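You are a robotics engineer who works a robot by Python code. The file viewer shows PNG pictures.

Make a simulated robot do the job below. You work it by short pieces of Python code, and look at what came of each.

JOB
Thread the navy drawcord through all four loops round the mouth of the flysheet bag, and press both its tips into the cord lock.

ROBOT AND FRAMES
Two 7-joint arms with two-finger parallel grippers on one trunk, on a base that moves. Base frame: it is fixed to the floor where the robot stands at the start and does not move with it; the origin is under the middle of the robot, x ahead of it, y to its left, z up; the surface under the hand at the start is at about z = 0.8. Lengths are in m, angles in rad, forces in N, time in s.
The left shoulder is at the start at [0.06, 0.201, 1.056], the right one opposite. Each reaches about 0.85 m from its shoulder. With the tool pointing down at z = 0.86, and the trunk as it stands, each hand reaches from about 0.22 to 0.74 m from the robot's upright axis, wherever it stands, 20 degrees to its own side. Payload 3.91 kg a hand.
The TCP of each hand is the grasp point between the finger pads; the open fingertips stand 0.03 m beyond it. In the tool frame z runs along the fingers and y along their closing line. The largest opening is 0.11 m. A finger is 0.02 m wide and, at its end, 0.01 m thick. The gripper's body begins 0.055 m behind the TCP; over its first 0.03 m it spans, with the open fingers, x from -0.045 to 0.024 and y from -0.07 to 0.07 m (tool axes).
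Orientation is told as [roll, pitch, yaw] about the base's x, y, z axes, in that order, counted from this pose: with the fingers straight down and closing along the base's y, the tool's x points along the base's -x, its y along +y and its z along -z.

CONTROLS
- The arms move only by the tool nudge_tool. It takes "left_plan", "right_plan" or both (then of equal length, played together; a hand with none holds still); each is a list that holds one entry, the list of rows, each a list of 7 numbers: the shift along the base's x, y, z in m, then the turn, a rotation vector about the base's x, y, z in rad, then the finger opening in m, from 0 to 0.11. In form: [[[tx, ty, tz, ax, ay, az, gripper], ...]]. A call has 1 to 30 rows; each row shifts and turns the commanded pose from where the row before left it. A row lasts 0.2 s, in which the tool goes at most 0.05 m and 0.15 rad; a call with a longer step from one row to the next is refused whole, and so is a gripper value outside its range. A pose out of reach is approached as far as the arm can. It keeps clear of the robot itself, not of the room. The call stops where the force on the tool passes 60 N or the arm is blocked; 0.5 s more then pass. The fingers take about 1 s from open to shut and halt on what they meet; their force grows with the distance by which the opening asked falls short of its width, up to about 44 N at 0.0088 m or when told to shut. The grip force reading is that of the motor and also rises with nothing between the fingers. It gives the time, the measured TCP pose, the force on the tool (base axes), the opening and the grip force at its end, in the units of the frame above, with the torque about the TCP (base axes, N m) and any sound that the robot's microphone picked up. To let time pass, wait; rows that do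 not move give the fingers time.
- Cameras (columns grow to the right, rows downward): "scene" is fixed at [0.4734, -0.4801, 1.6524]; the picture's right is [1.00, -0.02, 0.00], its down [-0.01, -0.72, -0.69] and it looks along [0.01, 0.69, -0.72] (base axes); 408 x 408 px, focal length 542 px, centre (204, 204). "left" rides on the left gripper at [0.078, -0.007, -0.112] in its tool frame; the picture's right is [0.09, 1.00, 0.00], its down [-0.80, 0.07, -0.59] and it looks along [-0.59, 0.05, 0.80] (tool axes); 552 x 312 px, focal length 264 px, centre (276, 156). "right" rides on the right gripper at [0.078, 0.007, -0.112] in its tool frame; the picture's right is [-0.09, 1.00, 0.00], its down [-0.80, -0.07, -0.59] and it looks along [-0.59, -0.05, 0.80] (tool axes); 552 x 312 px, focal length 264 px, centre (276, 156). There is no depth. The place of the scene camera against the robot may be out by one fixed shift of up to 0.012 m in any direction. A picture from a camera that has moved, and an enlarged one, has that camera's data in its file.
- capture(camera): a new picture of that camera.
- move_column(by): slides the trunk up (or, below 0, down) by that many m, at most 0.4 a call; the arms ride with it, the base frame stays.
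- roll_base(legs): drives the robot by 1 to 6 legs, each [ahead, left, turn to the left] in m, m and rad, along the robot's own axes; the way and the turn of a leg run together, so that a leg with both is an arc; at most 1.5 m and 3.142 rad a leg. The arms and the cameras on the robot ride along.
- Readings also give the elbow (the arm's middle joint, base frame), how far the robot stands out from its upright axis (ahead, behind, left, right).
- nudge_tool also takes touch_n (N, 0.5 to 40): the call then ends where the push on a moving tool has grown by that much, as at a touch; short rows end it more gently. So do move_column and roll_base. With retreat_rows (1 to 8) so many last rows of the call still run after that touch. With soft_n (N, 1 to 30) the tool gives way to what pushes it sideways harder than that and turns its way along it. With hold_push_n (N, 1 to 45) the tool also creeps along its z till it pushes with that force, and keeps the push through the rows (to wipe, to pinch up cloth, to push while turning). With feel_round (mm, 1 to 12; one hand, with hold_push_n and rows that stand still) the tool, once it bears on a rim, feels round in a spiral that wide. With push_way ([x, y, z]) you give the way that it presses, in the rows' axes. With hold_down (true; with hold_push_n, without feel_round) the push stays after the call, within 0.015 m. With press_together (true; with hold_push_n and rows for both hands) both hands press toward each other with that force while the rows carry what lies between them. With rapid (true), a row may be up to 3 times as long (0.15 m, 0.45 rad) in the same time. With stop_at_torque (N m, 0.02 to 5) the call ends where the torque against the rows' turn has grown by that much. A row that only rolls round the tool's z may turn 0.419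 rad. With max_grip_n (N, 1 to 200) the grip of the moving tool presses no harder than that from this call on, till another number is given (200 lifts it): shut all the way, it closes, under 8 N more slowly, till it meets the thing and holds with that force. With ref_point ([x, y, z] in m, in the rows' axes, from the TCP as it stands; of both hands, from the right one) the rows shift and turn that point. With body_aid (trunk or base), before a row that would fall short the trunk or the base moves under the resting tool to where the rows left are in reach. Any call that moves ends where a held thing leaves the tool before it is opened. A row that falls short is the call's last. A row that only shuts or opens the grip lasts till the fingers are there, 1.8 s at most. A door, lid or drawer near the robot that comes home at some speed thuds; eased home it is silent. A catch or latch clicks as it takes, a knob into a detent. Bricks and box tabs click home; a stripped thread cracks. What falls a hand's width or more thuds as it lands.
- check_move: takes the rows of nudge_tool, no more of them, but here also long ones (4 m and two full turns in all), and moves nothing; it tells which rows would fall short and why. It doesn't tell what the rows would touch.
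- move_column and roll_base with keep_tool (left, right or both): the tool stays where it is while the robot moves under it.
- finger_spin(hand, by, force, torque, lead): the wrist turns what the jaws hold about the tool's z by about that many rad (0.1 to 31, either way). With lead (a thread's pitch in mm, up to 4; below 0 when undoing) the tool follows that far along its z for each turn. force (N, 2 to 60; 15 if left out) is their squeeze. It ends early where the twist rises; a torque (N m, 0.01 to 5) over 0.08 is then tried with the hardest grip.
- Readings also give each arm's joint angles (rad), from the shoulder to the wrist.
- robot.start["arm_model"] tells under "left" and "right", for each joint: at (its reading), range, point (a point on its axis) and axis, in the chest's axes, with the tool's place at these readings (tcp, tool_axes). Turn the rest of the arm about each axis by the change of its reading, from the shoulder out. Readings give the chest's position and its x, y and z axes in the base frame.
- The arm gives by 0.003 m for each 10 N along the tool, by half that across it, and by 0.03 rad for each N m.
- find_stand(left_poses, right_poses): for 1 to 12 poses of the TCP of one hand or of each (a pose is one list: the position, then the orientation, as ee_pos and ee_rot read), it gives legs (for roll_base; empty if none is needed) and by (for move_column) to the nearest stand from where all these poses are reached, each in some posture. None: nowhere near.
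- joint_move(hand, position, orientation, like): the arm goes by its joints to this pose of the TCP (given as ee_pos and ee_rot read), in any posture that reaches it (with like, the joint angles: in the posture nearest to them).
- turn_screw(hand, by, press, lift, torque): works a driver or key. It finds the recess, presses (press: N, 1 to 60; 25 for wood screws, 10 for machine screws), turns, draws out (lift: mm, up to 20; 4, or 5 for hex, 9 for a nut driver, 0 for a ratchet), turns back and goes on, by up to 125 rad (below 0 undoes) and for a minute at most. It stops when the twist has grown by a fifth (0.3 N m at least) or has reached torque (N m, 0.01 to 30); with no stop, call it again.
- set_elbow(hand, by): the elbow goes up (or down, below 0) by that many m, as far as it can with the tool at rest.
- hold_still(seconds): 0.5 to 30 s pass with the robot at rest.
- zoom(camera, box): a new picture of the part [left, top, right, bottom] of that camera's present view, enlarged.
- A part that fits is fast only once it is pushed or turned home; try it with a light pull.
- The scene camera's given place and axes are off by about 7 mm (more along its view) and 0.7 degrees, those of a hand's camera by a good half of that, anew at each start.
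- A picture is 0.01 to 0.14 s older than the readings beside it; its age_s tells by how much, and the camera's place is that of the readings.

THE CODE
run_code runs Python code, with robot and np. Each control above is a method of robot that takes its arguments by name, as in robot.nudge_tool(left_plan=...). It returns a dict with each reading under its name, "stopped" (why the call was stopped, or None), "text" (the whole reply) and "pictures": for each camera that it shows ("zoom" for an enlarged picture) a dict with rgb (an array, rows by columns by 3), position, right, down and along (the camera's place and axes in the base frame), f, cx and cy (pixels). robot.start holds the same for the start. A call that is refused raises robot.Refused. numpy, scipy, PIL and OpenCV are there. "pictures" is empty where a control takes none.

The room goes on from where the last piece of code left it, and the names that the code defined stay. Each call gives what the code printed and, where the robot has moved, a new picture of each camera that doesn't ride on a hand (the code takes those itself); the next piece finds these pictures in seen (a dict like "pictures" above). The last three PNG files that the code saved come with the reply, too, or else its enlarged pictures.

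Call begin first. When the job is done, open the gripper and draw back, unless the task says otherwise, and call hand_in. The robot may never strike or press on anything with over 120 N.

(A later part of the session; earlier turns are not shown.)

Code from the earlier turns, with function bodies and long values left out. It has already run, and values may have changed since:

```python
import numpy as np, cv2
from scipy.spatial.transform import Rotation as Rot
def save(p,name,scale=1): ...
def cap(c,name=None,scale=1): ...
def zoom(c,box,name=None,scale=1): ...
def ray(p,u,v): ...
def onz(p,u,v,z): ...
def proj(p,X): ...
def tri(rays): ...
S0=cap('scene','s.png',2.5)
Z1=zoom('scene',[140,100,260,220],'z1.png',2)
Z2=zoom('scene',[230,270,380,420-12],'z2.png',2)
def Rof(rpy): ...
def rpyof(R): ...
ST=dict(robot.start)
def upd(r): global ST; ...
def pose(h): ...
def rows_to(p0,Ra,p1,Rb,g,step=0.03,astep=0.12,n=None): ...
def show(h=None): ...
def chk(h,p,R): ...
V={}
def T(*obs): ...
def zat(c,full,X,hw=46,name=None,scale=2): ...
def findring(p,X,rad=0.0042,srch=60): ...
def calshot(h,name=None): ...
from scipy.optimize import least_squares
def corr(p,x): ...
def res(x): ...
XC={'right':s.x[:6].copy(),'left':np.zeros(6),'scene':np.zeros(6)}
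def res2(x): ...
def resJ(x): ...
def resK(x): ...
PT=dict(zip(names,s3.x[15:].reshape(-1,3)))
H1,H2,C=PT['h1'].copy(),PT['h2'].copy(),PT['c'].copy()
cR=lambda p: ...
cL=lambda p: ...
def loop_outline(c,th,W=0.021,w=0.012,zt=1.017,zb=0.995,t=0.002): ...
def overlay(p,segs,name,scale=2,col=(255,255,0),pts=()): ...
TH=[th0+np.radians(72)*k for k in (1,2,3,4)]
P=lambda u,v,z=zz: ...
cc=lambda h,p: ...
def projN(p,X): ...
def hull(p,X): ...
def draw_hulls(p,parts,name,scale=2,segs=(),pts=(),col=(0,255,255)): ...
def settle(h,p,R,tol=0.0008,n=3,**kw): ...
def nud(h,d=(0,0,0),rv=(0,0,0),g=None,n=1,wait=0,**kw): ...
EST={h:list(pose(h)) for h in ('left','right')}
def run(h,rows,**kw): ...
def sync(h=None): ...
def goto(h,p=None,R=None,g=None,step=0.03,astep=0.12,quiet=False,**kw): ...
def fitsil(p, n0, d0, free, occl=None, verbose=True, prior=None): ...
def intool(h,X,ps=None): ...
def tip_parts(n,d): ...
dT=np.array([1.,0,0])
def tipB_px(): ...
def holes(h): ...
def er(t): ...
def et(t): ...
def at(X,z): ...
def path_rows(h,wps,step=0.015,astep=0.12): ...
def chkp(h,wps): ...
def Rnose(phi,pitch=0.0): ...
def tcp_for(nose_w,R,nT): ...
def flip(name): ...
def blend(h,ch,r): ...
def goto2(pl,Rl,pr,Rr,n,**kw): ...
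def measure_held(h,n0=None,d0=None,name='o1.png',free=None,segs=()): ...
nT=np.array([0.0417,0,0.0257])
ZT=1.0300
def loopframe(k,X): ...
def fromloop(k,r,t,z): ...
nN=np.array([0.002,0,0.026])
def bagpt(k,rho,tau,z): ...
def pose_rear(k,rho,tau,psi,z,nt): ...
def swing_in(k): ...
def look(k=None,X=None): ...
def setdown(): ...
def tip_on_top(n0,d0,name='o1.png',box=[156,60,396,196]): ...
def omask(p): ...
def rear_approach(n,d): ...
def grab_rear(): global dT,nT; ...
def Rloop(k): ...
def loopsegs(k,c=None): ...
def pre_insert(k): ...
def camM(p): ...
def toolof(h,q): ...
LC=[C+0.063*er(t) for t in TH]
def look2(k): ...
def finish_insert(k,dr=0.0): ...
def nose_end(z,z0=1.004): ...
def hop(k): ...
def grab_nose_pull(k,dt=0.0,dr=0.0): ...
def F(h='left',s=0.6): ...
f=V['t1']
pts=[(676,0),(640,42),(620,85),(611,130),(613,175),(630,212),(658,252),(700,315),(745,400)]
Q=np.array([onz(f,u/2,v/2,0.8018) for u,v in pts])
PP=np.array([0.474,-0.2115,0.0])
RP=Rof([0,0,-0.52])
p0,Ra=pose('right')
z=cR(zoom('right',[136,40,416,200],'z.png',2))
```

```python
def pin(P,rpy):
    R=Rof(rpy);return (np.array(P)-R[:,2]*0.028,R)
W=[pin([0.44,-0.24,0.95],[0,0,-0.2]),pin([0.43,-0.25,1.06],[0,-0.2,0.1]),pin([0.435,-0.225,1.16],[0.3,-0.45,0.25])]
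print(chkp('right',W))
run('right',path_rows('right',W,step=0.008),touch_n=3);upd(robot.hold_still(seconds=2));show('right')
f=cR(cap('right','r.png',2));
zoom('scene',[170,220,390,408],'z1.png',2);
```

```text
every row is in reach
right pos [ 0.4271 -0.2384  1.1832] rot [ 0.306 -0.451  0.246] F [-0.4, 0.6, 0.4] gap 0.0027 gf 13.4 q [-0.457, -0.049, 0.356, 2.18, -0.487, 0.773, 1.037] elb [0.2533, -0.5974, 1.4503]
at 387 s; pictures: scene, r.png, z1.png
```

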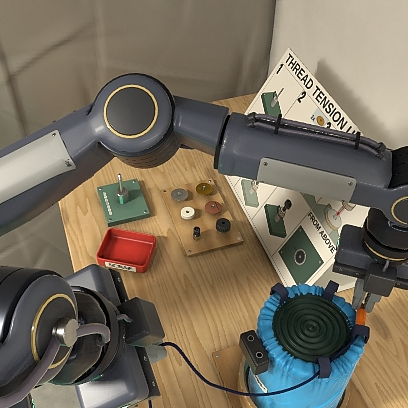

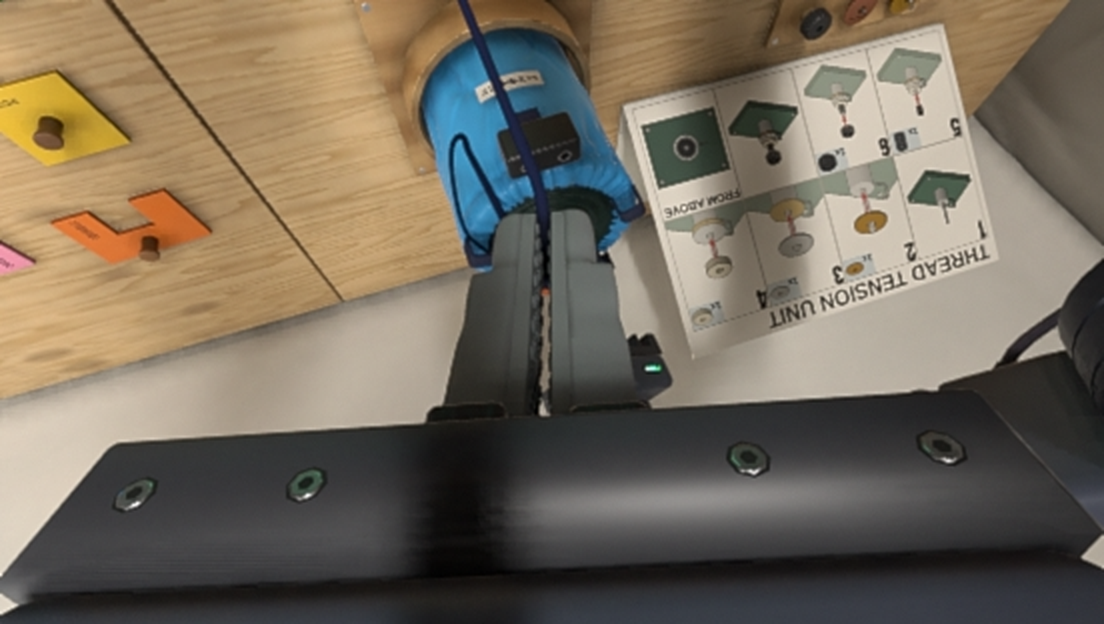

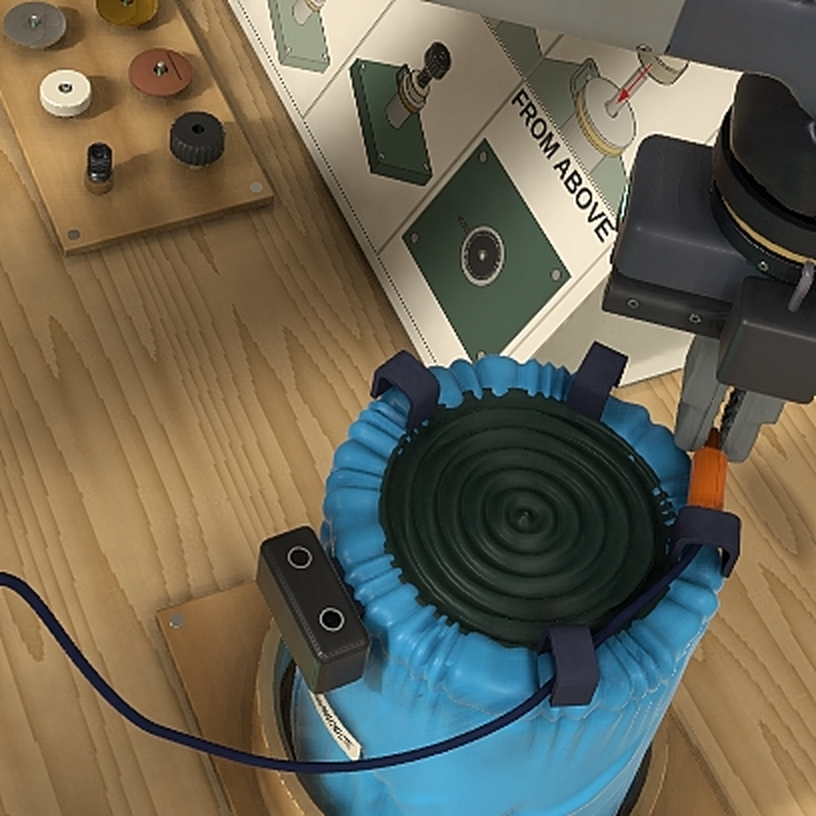

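```python
H10,H20,C0=H1.copy(),H2.copy(),C.copy();TH0=list(TH)
ob=[(Z2,H10,findring(Z2,onz(Z2,139/2,514/2,1.0013),srch=6)[0]),(Z2,H20,findring(Z2,onz(Z2,98/2,423/2,1.0013),srch=6)[0]),(Z2,C0,np.array([435,378])/2),(S0,PT['dial'],np.array([750,642])/2.5),(Z1,np.array([0.3814,0.4646,0.806]),np.array([94,357])/2)]
def rs(x): return np.r_[np.concatenate([(proj(corr(p,x),X)-uv)/p['f']*0.8/0.0004 for p,X,uv in ob]),x[:3]/[0.01,0.01,0.02],x[3:]/0.012]
o=least_squares(rs,np.zeros(6),x_scale=0.001);print(o.x,o.fun.round(1));XC['scene']=o.x
cS=lambda p:corr(p,XC['scene'])
def setbag(c,a):
    global C,H1,H2,TH,LC,BA
    BA=a;C=at(c,C0[2]);Rz=Rot.from_rotvec([0,0,a]).as_matrix()
    H1=C+Rz@(H10-C0);H2=C+Rz@(H20-C0);TH=[t+a for t in TH0];LC=[C+0.063*er(t) for t in TH]
def bag_scene(cuv=None,name='b.png'):
    z=cS(zoom('scene',[230,270,380,408]))
    hs=[onz(z,*findring(z,X,srch=14)[0],X[2]) for X in (H1,H2)]
    return z,hs
W=[pin([0.425,-0.20,1.19],[0.4,-0.45,0.25]),pin([0.42,-0.165,1.195],[0.5,-0.45,0.2])]
print(chkp('right',W))
run('right',path_rows('right',W,step=0.006),touch_n=2);upd(robot.hold_still(seconds=2));show('right')
f=cR(cap('right','r.png',2));
z,hs=bag_scene();print(hs,H10,H20);save(z,'z1.png',2)
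```

```text
[ 0.0042  0.0083  0.0022 -0.0098  0.003  -0.0129] [ 0.6 -0.3  0.6  0.3 -2.1 -0.4  1.9  0.7 -1.  -0.3  0.4  0.8  0.1 -0.8  0.3 -1.1]
every row is in reach
right pos [ 0.4131 -0.1803  1.2166] rot [ 0.5   -0.45   0.203] F [-0.5, -0.6, -0.3] gap 0.0027 gf 13.1 q [-0.501, 0.021, 0.396, 2.082, -0.421, 0.682, 1.082] elb [0.27, -0.5812, 1.4539]
[array([ 0.5602, -0.1502,  1.0014]), array([ 0.551 , -0.1258,  1.0013])] [ 0.556  -0.1463  1.0014] [ 0.5478 -0.122   1.0013]
at 393 s; pictures: scene, r.png, z1.png
```

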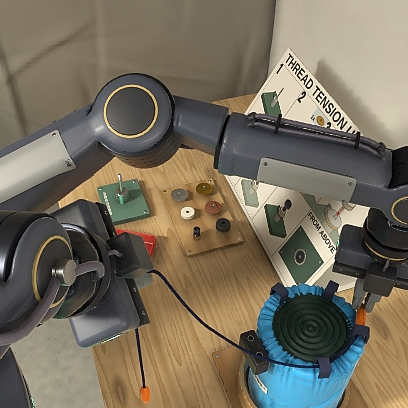

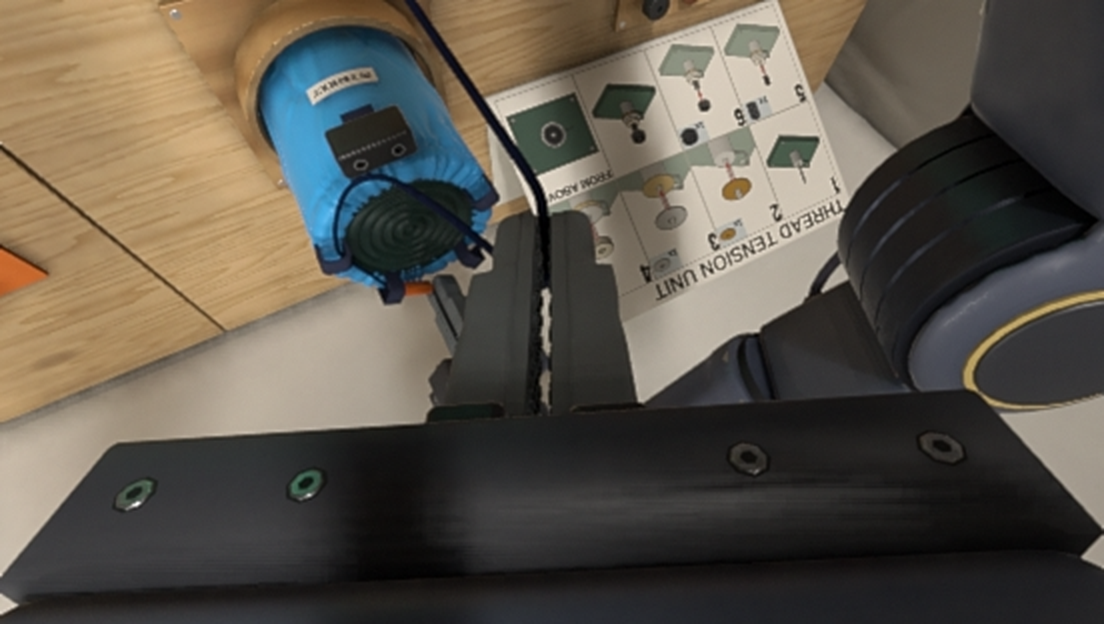

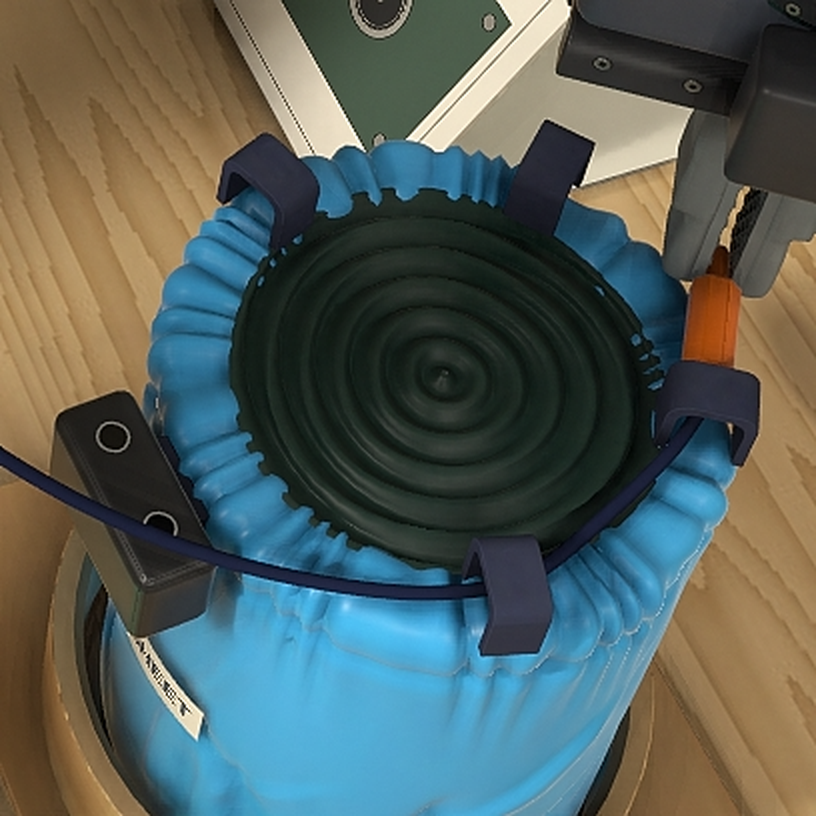

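```python
def fitbag(c,hs):
    P0=np.array([C0,H10,H20])[:,:2];P1=np.array([c,*hs])[:,:2]
    a0,a1=P0-P0.mean(0),P1-P1.mean(0);a=np.arctan2((a0[:,0]*a1[:,1]-a0[:,1]*a1[:,0]).sum(),(a0*a1).sum())
    Rz=Rot.from_rotvec([0,0,a]).as_matrix()[:2,:2];cn=P1.mean(0)+Rz@a0[0]
    setbag(cn,a);print('bag shift mm',((C-C0)*1000).round(1),'turn deg',np.degrees(a).round(2))
off=C0-onz(cS(Z2),435/2,378/2,C0[2]);offh=[X-onz(cS(Z2),*o_[2],X[2]) for X,o_ in zip((H10,H20),ob)]
fitbag(onz(z,443/2,376/2,C0[2])+off,[h+o_ for h,o_ in zip(hs,offh)])
FEED=dict(P0=np.array([0.42,-0.165,1.195]),L0=0.32,used0=None,used=None)
def used_len(k,rear):
    # k = last loop that the tip has passed
    ex=bagpt(k,0.0565,0.00675,1.003);return k*0.0685+0.0135+np.linalg.norm(np.array(rear)-ex)
def rear_of(p,R,nt): return p+R@(nt-np.array([0.045,0,0]))
FEED['used0']=FEED['used']=used_len(1,rear_of(*EST['left'],nN));print(FEED)
def feedpose():
    E=fromloop(0,0,-0.007,1.003);L=FEED['L0']-(FEED['used']-FEED['used0'])
    return E+(FEED['P0']-E)*L/FEED['L0'],L
RF=EST['right'][1].copy()
def fed(k,wps,nt,step=0.005,astep=0.1,touch_n=2.5,lead=0.0):
    rows=path_rows('left',wps,step,astep)
    for i in range(0,len(rows),30):
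        a=rows[i:i+30];p,R=EST['left'];pr=EST['right'][0];b=[];us=[]
        for w in a:
            p=p+np.array(w[:3]);R=Rot.from_rotvec(w[3:6]).as_matrix()@R
            FEED['used']=max(FEED['used'],used_len(k,rear_of(p,R,nt))+lead);us.append(FEED['used'])
            q=feedpose()[0]-RF[:,2]*0.028;dq=q-pr
            if np.linalg.norm(dq)>0.02: dq*=0.02/np.linalg.norm(dq)
            b.append([*map(float,dq),0,0,0,0.0]);pr=pr+dq
        r=upd(robot.nudge_tool(left_plan=[a],right_plan=[b],touch_n=touch_n));blend('left',a,r);blend('right',b,r)
        if r['stopped']:
            print('STOPPED',r['stopped'])
            import re;j=int(re.search(r'row (\d+)',r['stopped']).group(1));FEED['used']=us[j-1];break
    show();print('L left',round(feedpose()[1],3));return r
print(loopframe(1,EST['left'][0]))
R2=Rloop(1)
r=fed(1,[(fromloop(1,0,0.066,ZT+0.003),R2)],nN,step=0.002);print(F())
z,hs=bag_scene();print(hs);save(z,'z1.png',2)
```

```text
bag shift mm [2.2 0.6 0. ] turn deg 3.18
{'P0': array([ 0.42 , -0.165,  1.195]), 'L0': 0.32, 'used0': np.float64(0.08925685100213775), 'used': np.float64(0.08925685100213775)}
[0.0028 0.0478 1.031 ]
left pos [ 0.7119 -0.056   1.0336] rot [ 0.006 -0.001 -1.817] F [-0.5, 0.1, 0.1] gap 0.0049 gf 13.2 q [-0.089, 1.22, 0.642, 0.698, -0.922, 1.515, -1.587] elb [0.4048, 0.0132, 1.2569]
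right pos [ 0.419  -0.1809  1.2101] rot [ 0.497 -0.45   0.204] F [-0.8, 0.4, -0.2] gap 0.0027 gf 12.6 q [-0.487, 0.03, 0.382, 2.091, -0.421, 0.66, 1.059] elb [0.2723, -0.5794, 1.4539]
L left 0.309
[-0.3  0.1 -1. ]
[array([ 0.5604, -0.1499,  1.0014]), array([ 0.551 , -0.1258,  1.0013])]
at 396 s; pictures: scene, z1.png
```

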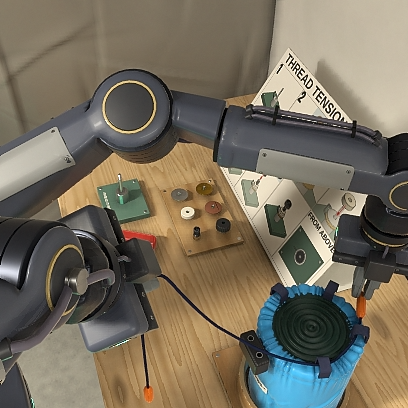

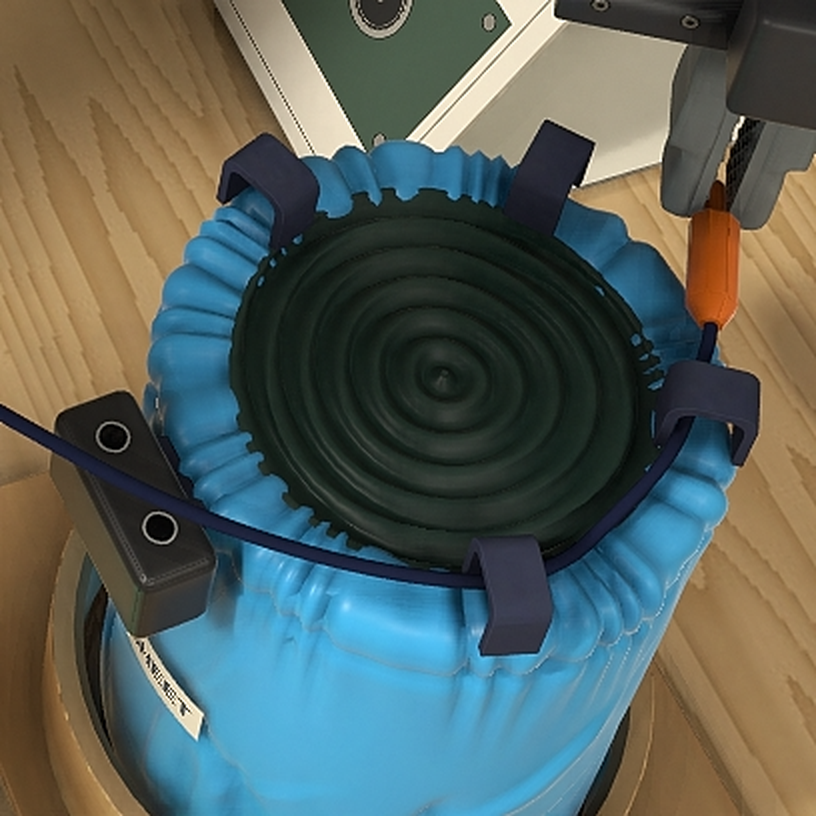

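```python
def swing_in(k):
    W=[pose_rear(k,0.061,0.024,np.radians(8),ZT+0.024,nN),pose_rear(k,0.050,0.028,np.radians(45),ZT+0.024,nN),pose_rear(k,0.026,0.021,np.radians(85),ZT+0.024,nN),pose_rear(k,0.026,0.021,np.radians(85),ZT+0.004,nN),pose_rear(k,0.033,0.020,np.radians(85),ZT+0.0015,nN)]
    print(chkp('left',W));return fed(k,W,nN,lead=0.004)
def intool(h,X,ps=None):
    p0,Ra=ps or pose(h);return (np.array(X)-p0)@Ra
def tip_on_top(n0,d0,name='o1.png',box=[156,60,396,196]):
    z=cL(zoom('left',box))
    n,d=fitsil(z,at(n0,1.004),d0,[('t',(1,0,0)),('t',(0,1,0)),('r',(0,0,1))])
    draw_hulls(z,tip_parts(n,d),name);tp=toolof('left',z);print('in tool',intool('left',n,tp),d@tp[1])
    return n+at(EST['left'][0]-tp[0],0),d
def measure_held(h,n0=None,d0=None,name='o1.png',free=None,segs=()):
    z=cc(h,zoom(h,[166,20,386,144]));p0,Ra=toolof(h,z)
    n,d=fitsil(z,p0+Ra@(nT if n0 is None else n0),Ra@(dT if d0 is None else d0),free or [('t',Ra[:,0]),('t',Ra[:,1]),('r',Ra[:,2])])
    draw_hulls(z,tip_parts(n,d),name,segs=segs);return (n-p0)@Ra,d@Ra,z
r=swing_in(1)
if not r['stopped']:
    setdown()
    p0,Ra=EST['left'];n,d=tip_on_top(p0+Ra@nN,at(Ra[:,0],0))
    z,hs=bag_scene();save(z,'z1.png',2)
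```

```text
every row is in reach
left pos [ 0.6321 -0.0819  1.0309] rot [ 0.004  0.    -0.332] F [0.3, 1.0, 0.0] gap 0.0049 gf 14.2 q [-0.093, 0.944, 0.438, 1.232, -0.719, 1.258, 0.061] elb [0.3548, 0.0326, 1.334]
right pos [ 0.4374 -0.1812  1.1939] rot [ 0.498 -0.449  0.202] F [0.4, 0.8, 0.2] gap 0.0027 gf 13.3 q [-0.454, 0.072, 0.353, 2.105, -0.438, 0.592, 1.025] elb [0.2849, -0.5707, 1.4578]
L left 0.281
fit [ 0.28 -0.13 -0.18] cost 0.154
in tool [ 0.0012 -0.0006  0.0264] [1.     0.0093 0.0002]
at 406 s; pictures: scene, o1.png, z1.png
```

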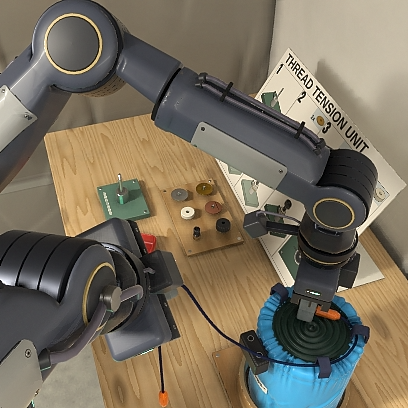

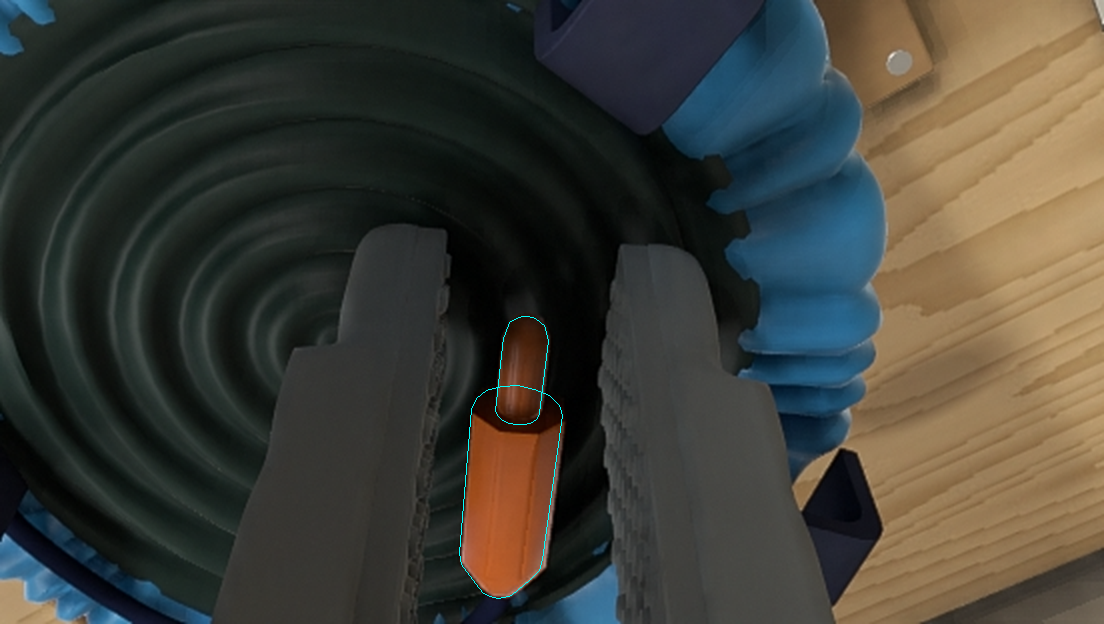

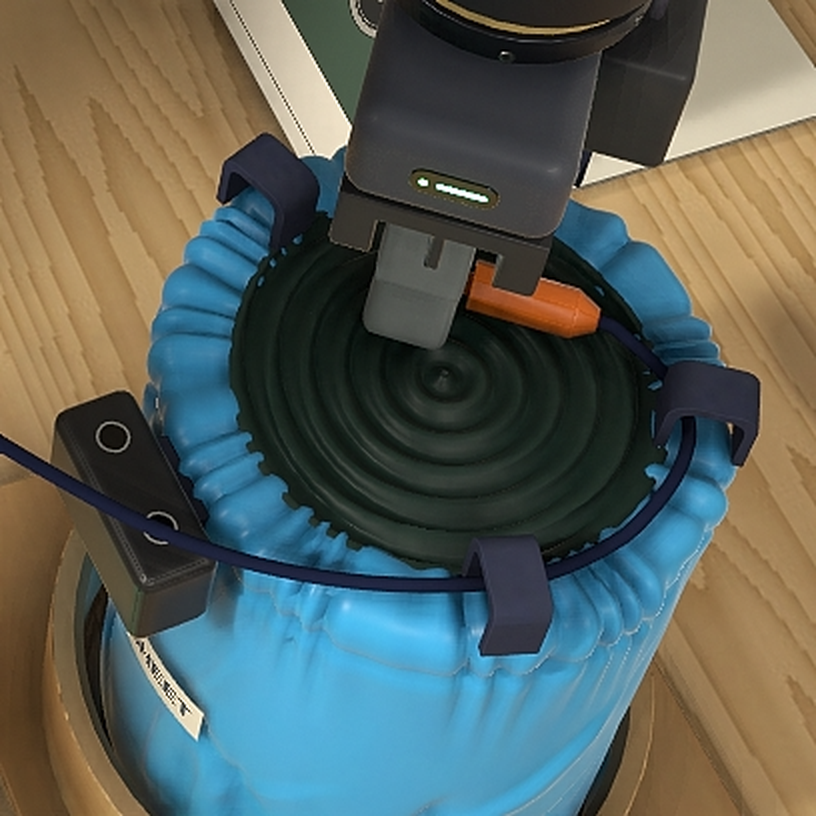

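```python
def rear_approach(n,d):
    R=Rnose(np.arctan2(d[1],d[0]))
    goto('left',at(n-d*0.0405,ZT+0.0002),R,step=0.004,touch_n=2,quiet=True)
    n,d=tip_on_top(n,d,box=[156,20,396,156],name='o2.png')
    e=at(n-d*0.0410,ZT+0.0002)-EST['left'][0];print('residual',(e*1000).round(1))
    assert np.linalg.norm(e)<0.004
    if np.linalg.norm(e)>0.001: nud('left',e)
    return n,d
def pre_insert(k):
    R=Rloop(k);nt=np.array([nT[0],0,0])
    W=[(at(fromloop(k,0,-0.011,0)-R@nt,ZT+0.024),R),(at(fromloop(k,0,-0.011,0)-R@nt,ZT+0.002),R)]
    fed(k-1,W,nT,step=0.005,astep=0.08,lead=0.003)
    z=cL(zoom('left',[146,0,406,147]));p0,Ra=toolof('left',z)
    draw_hulls(z,tip_parts(p0+Ra@nT,Ra@dT),'o1.png',segs=loopsegs(k));print('nose in loop frame by reading',loopframe(k,p0+Ra@nT))
    zs,hs=bag_scene();save(zs,'z1.png',2);return z
n,d=rear_approach(n,d);grab_rear();zl=pre_insert(2)
```

```text
fit [0.78 2.16 0.59] cost 0.078
in tool [0.0401 0.0002 0.0268] [ 0.9998 -0.0218  0.0013]
residual [ 1.2  0.8 -0.5]
fit [ 1.02 -0.86 -0.44] cost 0.194
held [ 0.042  -0.0013  0.026 ] [ 0.9998 -0.0177 -0.    ] 0.0109
left pos [ 0.7117 -0.0811  1.0303] rot [-0.005  0.001 -0.555] F [-0.9, 0.1, 0.2] gap 0.0109 gf 18.6 q [-0.176, 1.21, 0.461, 0.698, -0.754, 1.471, -0.326] elb [0.4094, -0.0129, 1.271]
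right pos [ 0.4395 -0.1805  1.1927] rot [ 0.501 -0.451  0.202] F [0.1, 0.6, 0.3] gap 0.0027 gf 13.9 q [-0.45, 0.073, 0.349, 2.101, -0.435, 0.592, 1.016] elb [0.2828, -0.5713, 1.4545]
L left 0.279
nose in loop frame by reading [-0.0015 -0.01    1.0039]
at 415 s; pictures: scene, o0.png, o1.png, z1.png
```

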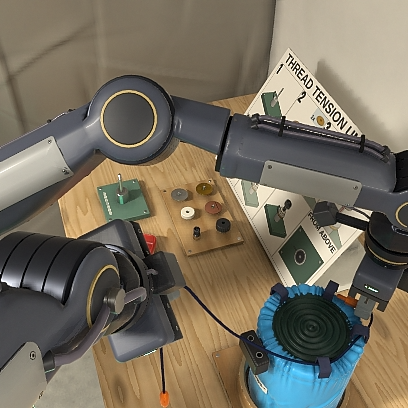

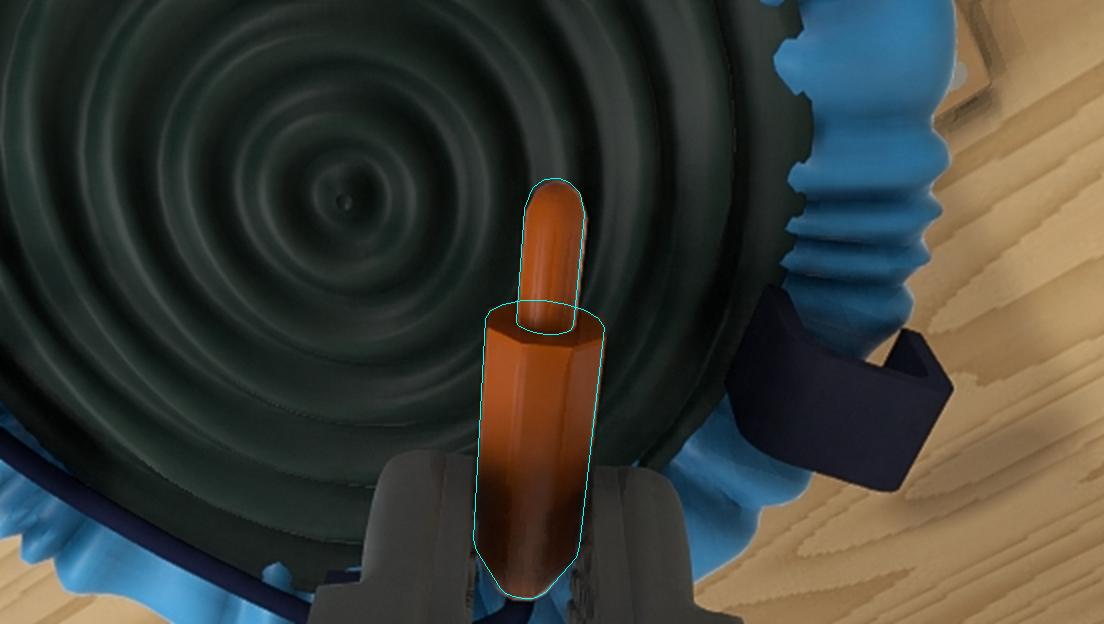

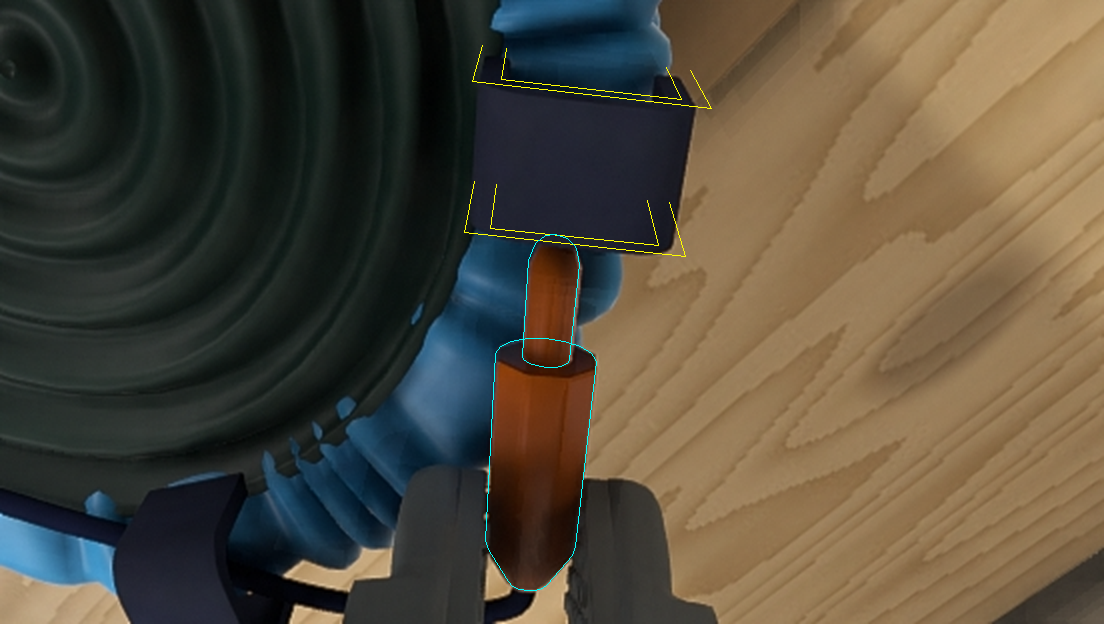

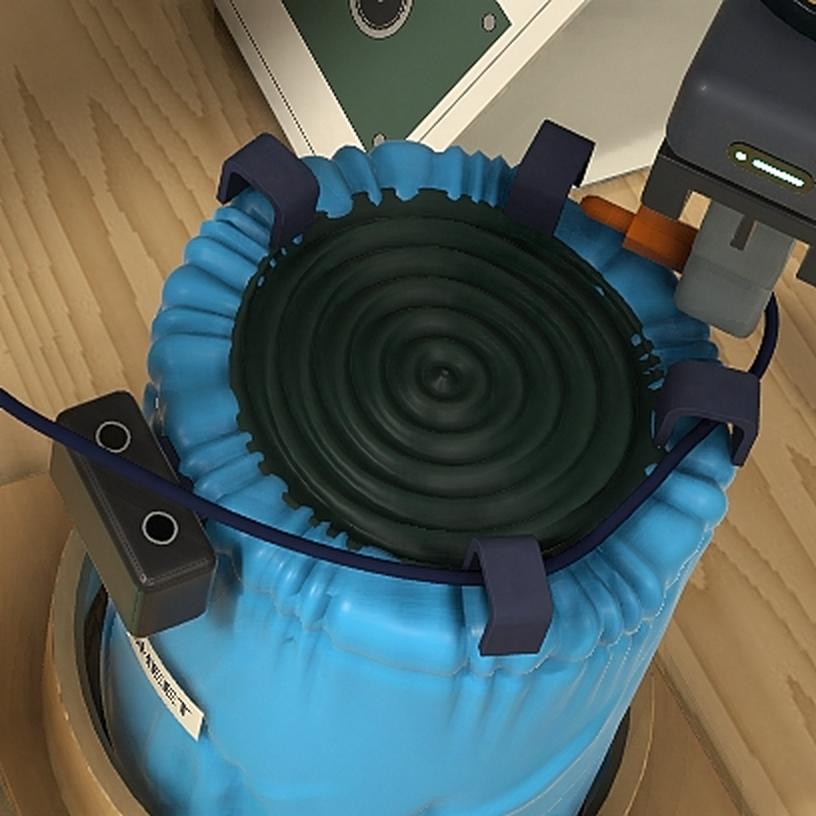

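```python
print(EST['left'][0])
def insert1(k,dr,dz):
    nud('left',er(TH[k])*dr+np.array([0,0,dz]))
    r=fed(k-1,[(EST['left'][0]+et(TH[k])*0.022,EST['left'][1])],nT,step=0.002,lead=0.006)
    zoom('left',[166,20,386,144],'z2.png',2);return r
r=insert1(2,0.0012,0.0007)
```

```text
[ 0.7124 -0.0812  1.0313]
left pos [ 0.694  -0.0672  1.0325] rot [-0.005  0.001 -0.555] F [-0.3, 0.2, 0.7] gap 0.0109 gf 18.0 q [-0.131, 1.133, 0.461, 0.838, -0.745, 1.422, -0.304] elb [0.3945, 0.0081, 1.2858]
right pos [ 0.4394 -0.1805  1.1927] rot [ 0.501 -0.451  0.202] F [0.2, -0.6, -0.2] gap 0.0027 gf 13.1 q [-0.449, 0.073, 0.349, 2.101, -0.435, 0.592, 1.016] elb [0.2828, -0.5713, 1.4545]
L left 0.278
at 419 s; pictures: scene, z2.png
```

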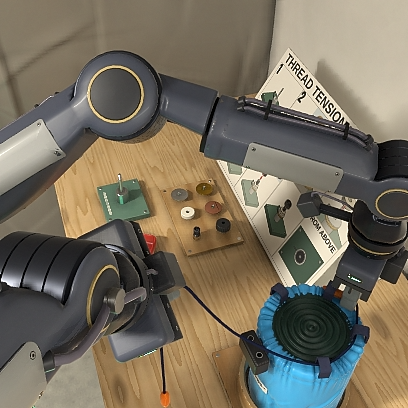

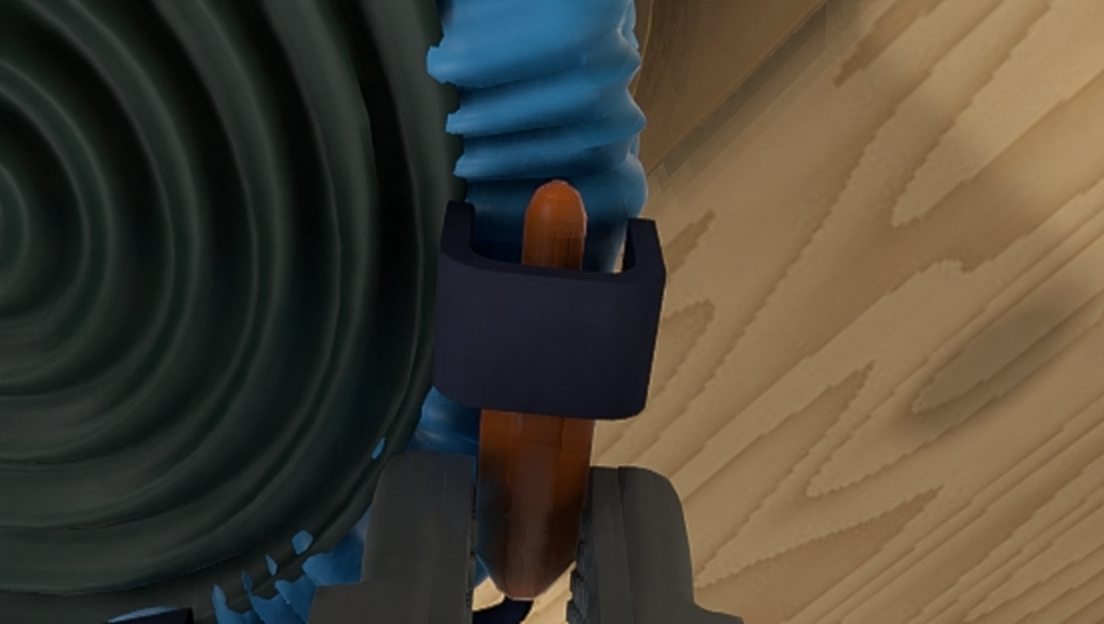

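```python
def finish_insert(k,dr=0.0):
    t=loopframe(k,EST['left'][0])[1]
    r=fed(k-1,[(EST['left'][0]+et(TH[k])*(-0.020-t)+er(TH[k])*dr,EST['left'][1])],nT,step=0.002,lead=0.008)
    goto('left',at(EST['left'][0],ZT+0.0005),touch_n=2,quiet=True)
    r=nud('left',et(TH[k])*0.0045,n=7,touch_n=1.5);print('loop frame',loopframe(k,EST['left'][0]));show('left')
    nud('left',g=0.018,wait=4);upd(robot.hold_still(seconds=1))
    z=cL(zoom('left',[166,20,386,144],'z2.png',2));nz,uv=nose_end(z);print('nose',loopframe(k,nz),uv);return nz
nz=finish_insert(2,0.0)
assert loopframe(2,nz)[1]>0.021
hop(2)
```

```text
left pos [ 0.686  -0.0636  1.0329] rot [-0.005  0.001 -0.555] F [-0.6, 0.3, 1.0] gap 0.0109 gf 18.9 q [-0.11, 1.098, 0.459, 0.901, -0.744, 1.4, -0.293] elb [0.39, 0.0172, 1.2933]
right pos [ 0.4451 -0.1809  1.1888] rot [ 0.499 -0.451  0.204] F [-0.2, -0.6, 0.1] gap 0.0027 gf 13.7 q [-0.438, 0.086, 0.34, 2.103, -0.438, 0.572, 1.0] elb [0.2861, -0.5676, 1.4612]
L left 0.271
STOPPED stopped in row 4 (left hand): the force on the tool changed by as much as was asked; the commanded pose now lies on the row's line, as far along as the tool got
loop frame [ 0.002  -0.0186  1.0306]
left pos [ 0.6847 -0.0613  1.0306] rot [-0.005  0.001 -0.555] F [0.5, -0.6, -0.1] gap 0.0109 gf 18.2 q [-0.106, 1.098, 0.459, 0.908, -0.744, 1.393, -0.293] elb [0.386, 0.0178, 1.2901]
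nose [-0.001   0.0239  1.004 ] (np.float64(553.7422222222223), np.int64(182))
nose [0.0002 0.0228 1.004 ] (np.float64(526.5333333333333), np.int64(196)) hand [0.0005 0.0214 1.0549] [0.0009 0.0213 1.0543]
left pos [ 0.65   -0.0424  1.0304] rot [ 0.    -0.003 -0.558] F [-0.4, -0.8, -0.3] gap 0.0181 gf 0.1 q [-0.037, 0.979, 0.447, 1.117, -0.73, 1.306, -0.272] elb [0.3617, 0.0432, 1.3179]
nose in tool [ 0.0023 -0.0001  0.0269] (np.float64(530.7866666666666), np.int64(290))
at 430 s; pictures: scene, z2.png, z1.png
```

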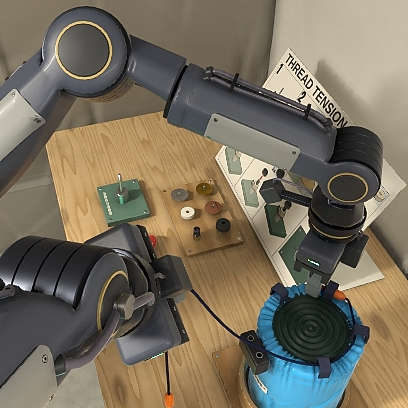

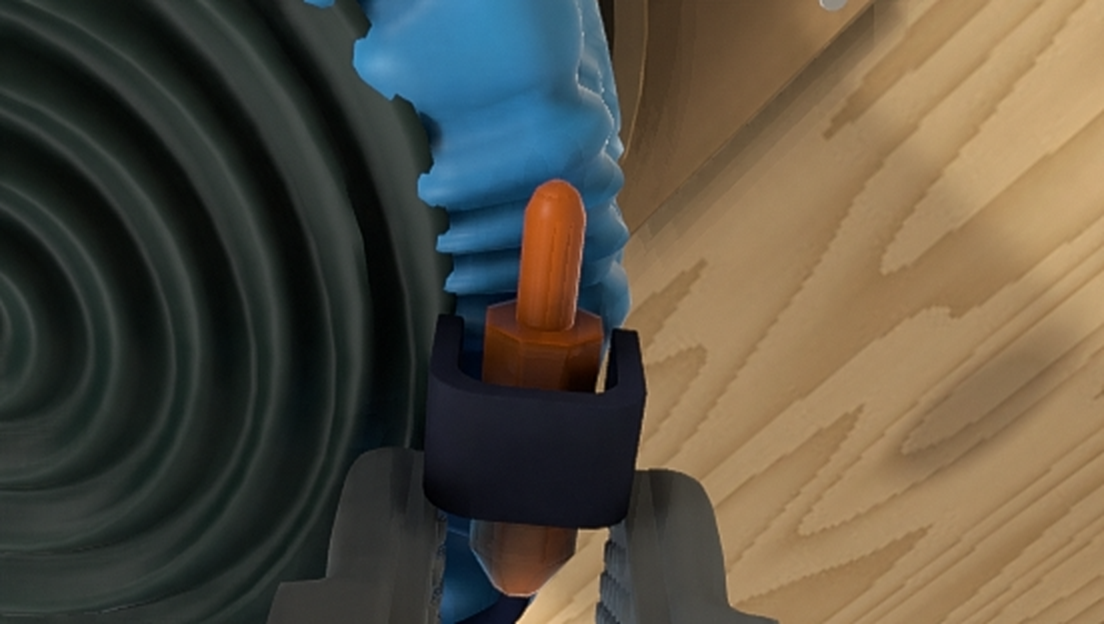

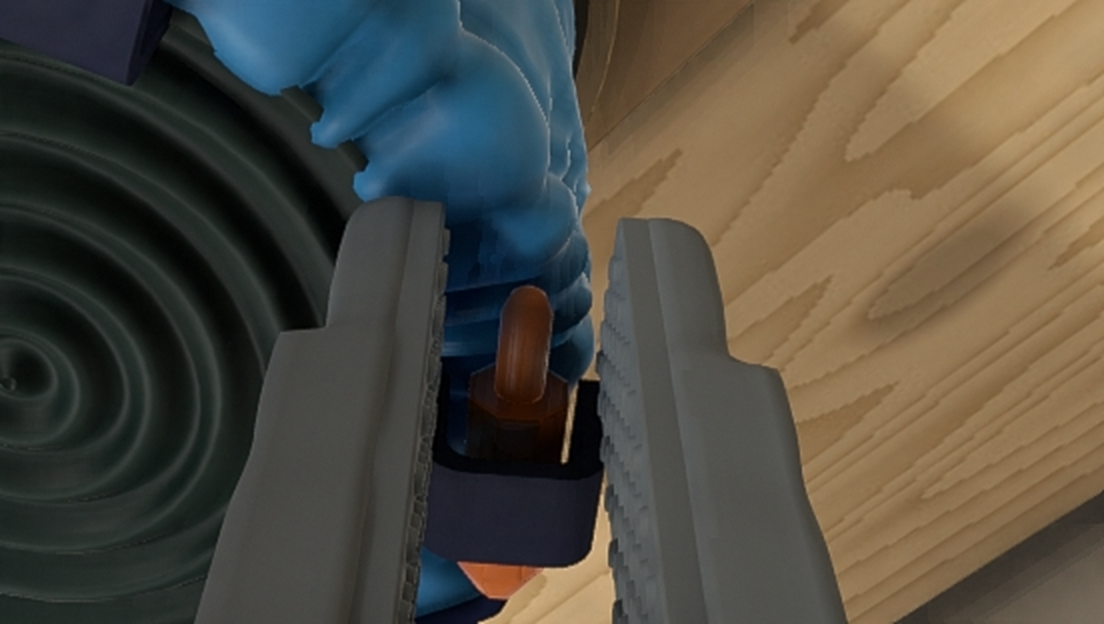

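```python
def used_len(k,rear):
    ex=bagpt(k,0.0565,0.00675,1.003);lf=loopframe(k,rear)
    if lf[1]<0.00675 and abs(lf[0])<0.01: return k*0.0685+0.0135+lf[1]-0.00675+0.004
    return k*0.0685+0.0135+np.linalg.norm(np.array(rear)-ex)
def grab_nose_pull(k,dt=0.0,dr=0.0):
    if dt or dr: nud('left',et(TH[k])*dt+er(TH[k])*dr)
    nud('left',g=0.0,wait=5,max_grip_n=15);print('gap',ST['left_finger_gap'])
    assert 0.004<ST['left_finger_gap']<0.013
    goto('left',at(EST['left'][0],ZT+0.0015),quiet=True)
    return fed(k,[(EST['left'][0]+et(TH[k])*0.038,EST['left'][1])],nN,step=0.003,lead=0.005)
r=grab_nose_pull(2,0.0015);print(F())
z,hs=bag_scene();print(hs);save(z,'z1.png',2)
```

```text
gap 0.0047
left pos [ 0.6174 -0.0217  1.0317] rot [-0.003  0.001 -0.559] F [0.1, -0.1, 0.7] gap 0.0047 gf 14.1 q [0.03, 0.88, 0.447, 1.274, -0.717, 1.25, -0.274] elb [0.3328, 0.0609, 1.3396]
right pos [ 0.4649 -0.1814  1.1705] rot [ 0.5   -0.45   0.203] F [0.1, 0.6, -0.4] gap 0.0027 gf 13.5 q [-0.398, 0.134, 0.309, 2.112, -0.452, 0.503, 0.956] elb [0.3009, -0.5595, 1.4567]
L left 0.241
[-0.2 -0.8  0.1]
[array([ 0.5604, -0.1499,  1.0014]), array([ 0.5507, -0.1261,  1.0013])]
at 437 s; pictures: scene, z1.png
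```

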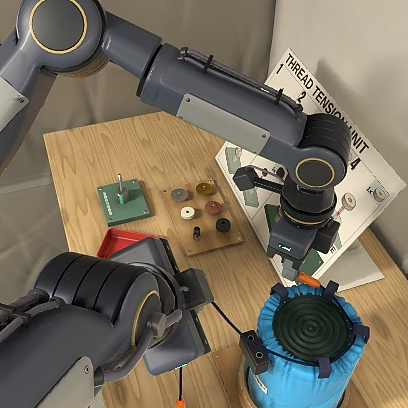

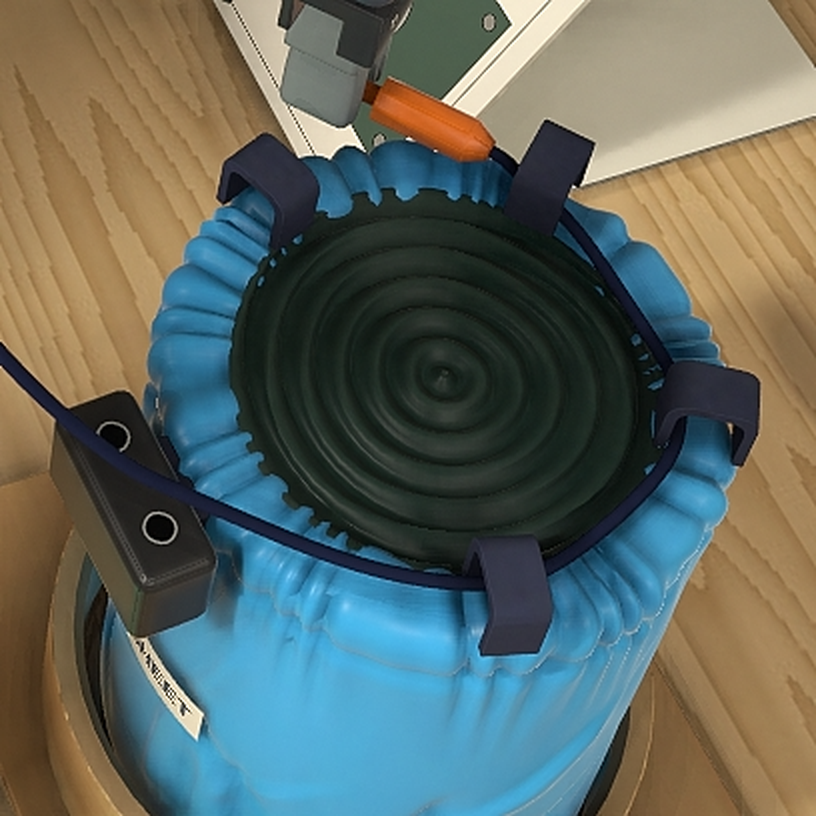

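```python
E=fromloop(0,0,-0.007,1.003);print(E,feedpose())
L=feedpose()[1];Pn=E+np.array([-0.193,0.012,0.113]);print(Pn,np.linalg.norm(Pn-E))
W=[pin((Pn+feedpose()[0])/2,[0.75,-0.3,0.2]),pin(Pn,[1.0,-0.15,0.2])]
print(chkp('right',W))
run('right',path_rows('right',W,step=0.005,astep=0.06),touch_n=2.5);show('right')
FEED['P0']=E+(Pn-E)*FEED['L0']/L;RF=EST['right'][1].copy()
f=cR(cap('right','r.png',2))
z,hs=bag_scene();print(hs);save(z,'z1.png',2)
```

```text
[ 0.6319 -0.1698  1.003 ] (array([ 0.4723, -0.1662,  1.1476]), np.float64(0.24095008323505634))
[ 0.4389 -0.1578  1.116 ] 0.22396874781986884
every row is in reach
right pos [ 0.4419 -0.1797  1.131 ] rot [ 0.999 -0.151  0.203] F [0.4, 0.1, -0.8] gap 0.0027 gf 13.5 q [0.422, 0.328, 0.845, 2.253, 0.85, 0.377, -0.426] elb [0.3724, -0.5921, 1.4236]
[array([ 0.5604, -0.1499,  1.0014]), array([ 0.5509, -0.1258,  1.0013])]
at 441 s; pictures: scene, r.png, z1.png
```

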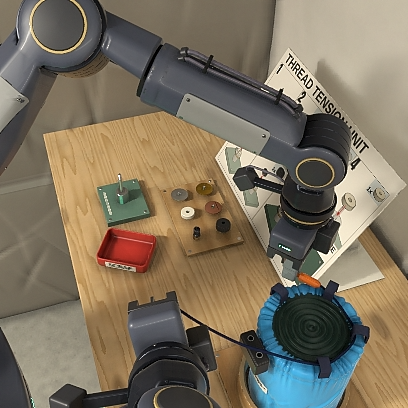

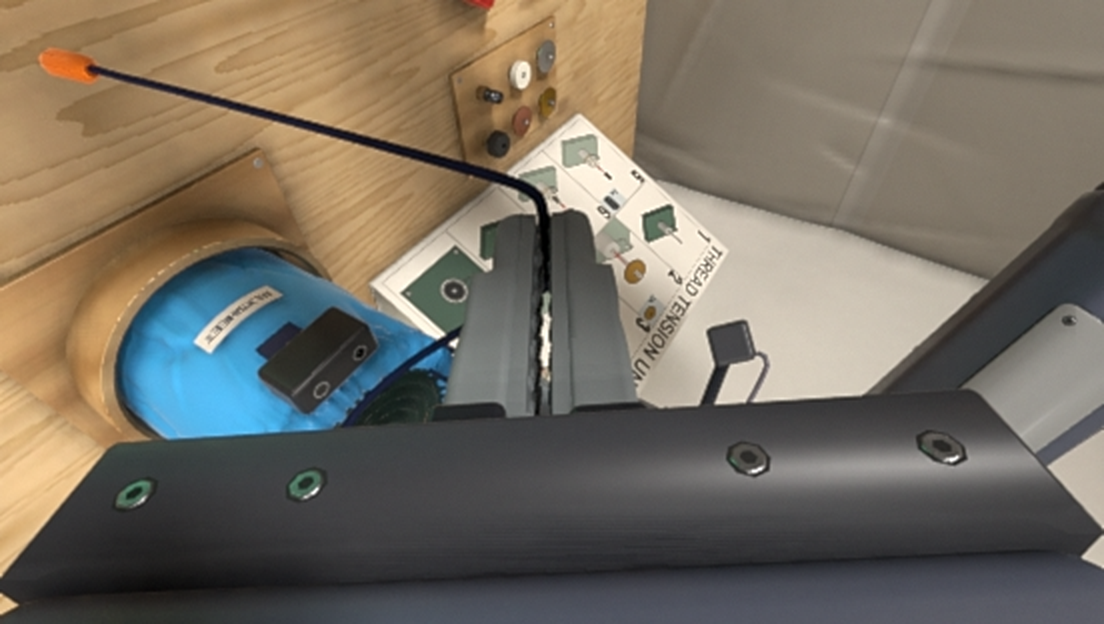

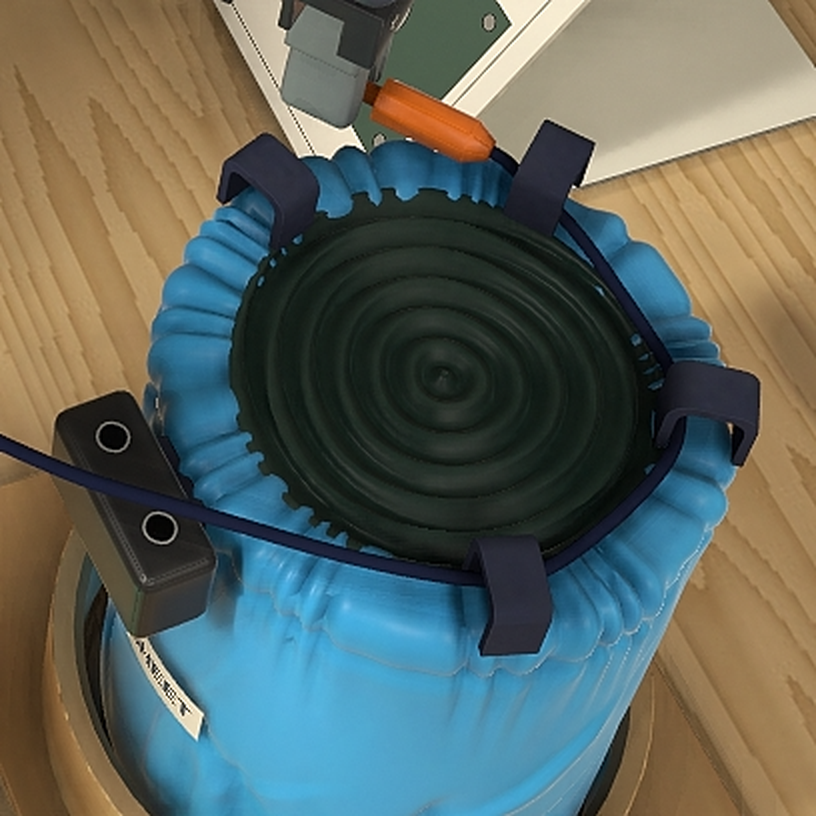

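```python
r=swing_in(2)
assert not r['stopped']
setdown()
p0,Ra=EST['left'];n,d=tip_on_top(p0+Ra@nN,at(Ra[:,0],0))
n,d=rear_approach(n,d);grab_rear();zl=pre_insert(3);print(EST['left'][0])
```

```text
every row is in reach
left pos [ 0.6105 -0.1028  1.0309] rot [0.006 0.    0.921] F [-0.5, 0.2, 0.1] gap 0.0047 gf 14.0 q [-0.265, 0.864, 0.185, 1.333, -0.515, 1.155, 1.269] elb [0.3399, -0.0097, 1.3669]
right pos [ 0.4642 -0.1833  1.118 ] rot [ 0.994 -0.148  0.201] F [0.4, 0.2, 0.4] gap 0.0027 gf 13.3 q [0.426, 0.394, 0.794, 2.21, 0.799, 0.384, -0.449] elb [0.3897, -0.5909, 1.4112]
L left 0.213
fit [ 1.24 -2.1  -0.49] cost 0.116
in tool [ 0.0019 -0.0007  0.0264] [ 0.9998  0.0179 -0.0002]
fit [ 0.01 -0.32  0.43] cost 0.051
in tool [ 0.0386 -0.0018  0.0275] [ 0.9998 -0.0177  0.0064]
residual [ 2.3  1.1 -0.7]
fit [ 0.69 -0.85 -0.35] cost 0.098
held [ 0.0417 -0.0012  0.026 ] [ 0.9999 -0.0142  0.    ] 0.011
left pos [ 0.6347 -0.0253  1.0315] rot [0.004 0.002 0.699] F [-0.2, 0.4, -1.0] gap 0.011 gf 18.3 q [-0.122, 0.894, 0.202, 1.189, -0.532, 1.22, 0.873] elb [0.3435, 0.0244, 1.3455]
right pos [ 0.4669 -0.183   1.1164] rot [ 0.994 -0.148  0.201] F [0.4, 0.9, -0.3] gap 0.0027 gf 13.8 q [0.428, 0.398, 0.787, 2.203, 0.792, 0.391, -0.449] elb [0.3906, -0.5931, 1.4104]
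L left 0.21
nose in loop frame by reading [-0.0017 -0.0108  1.0044]
[ 0.6345 -0.0247  1.0318]
at 461 s; pictures: scene, o0.png, o1.png, z1.png
```

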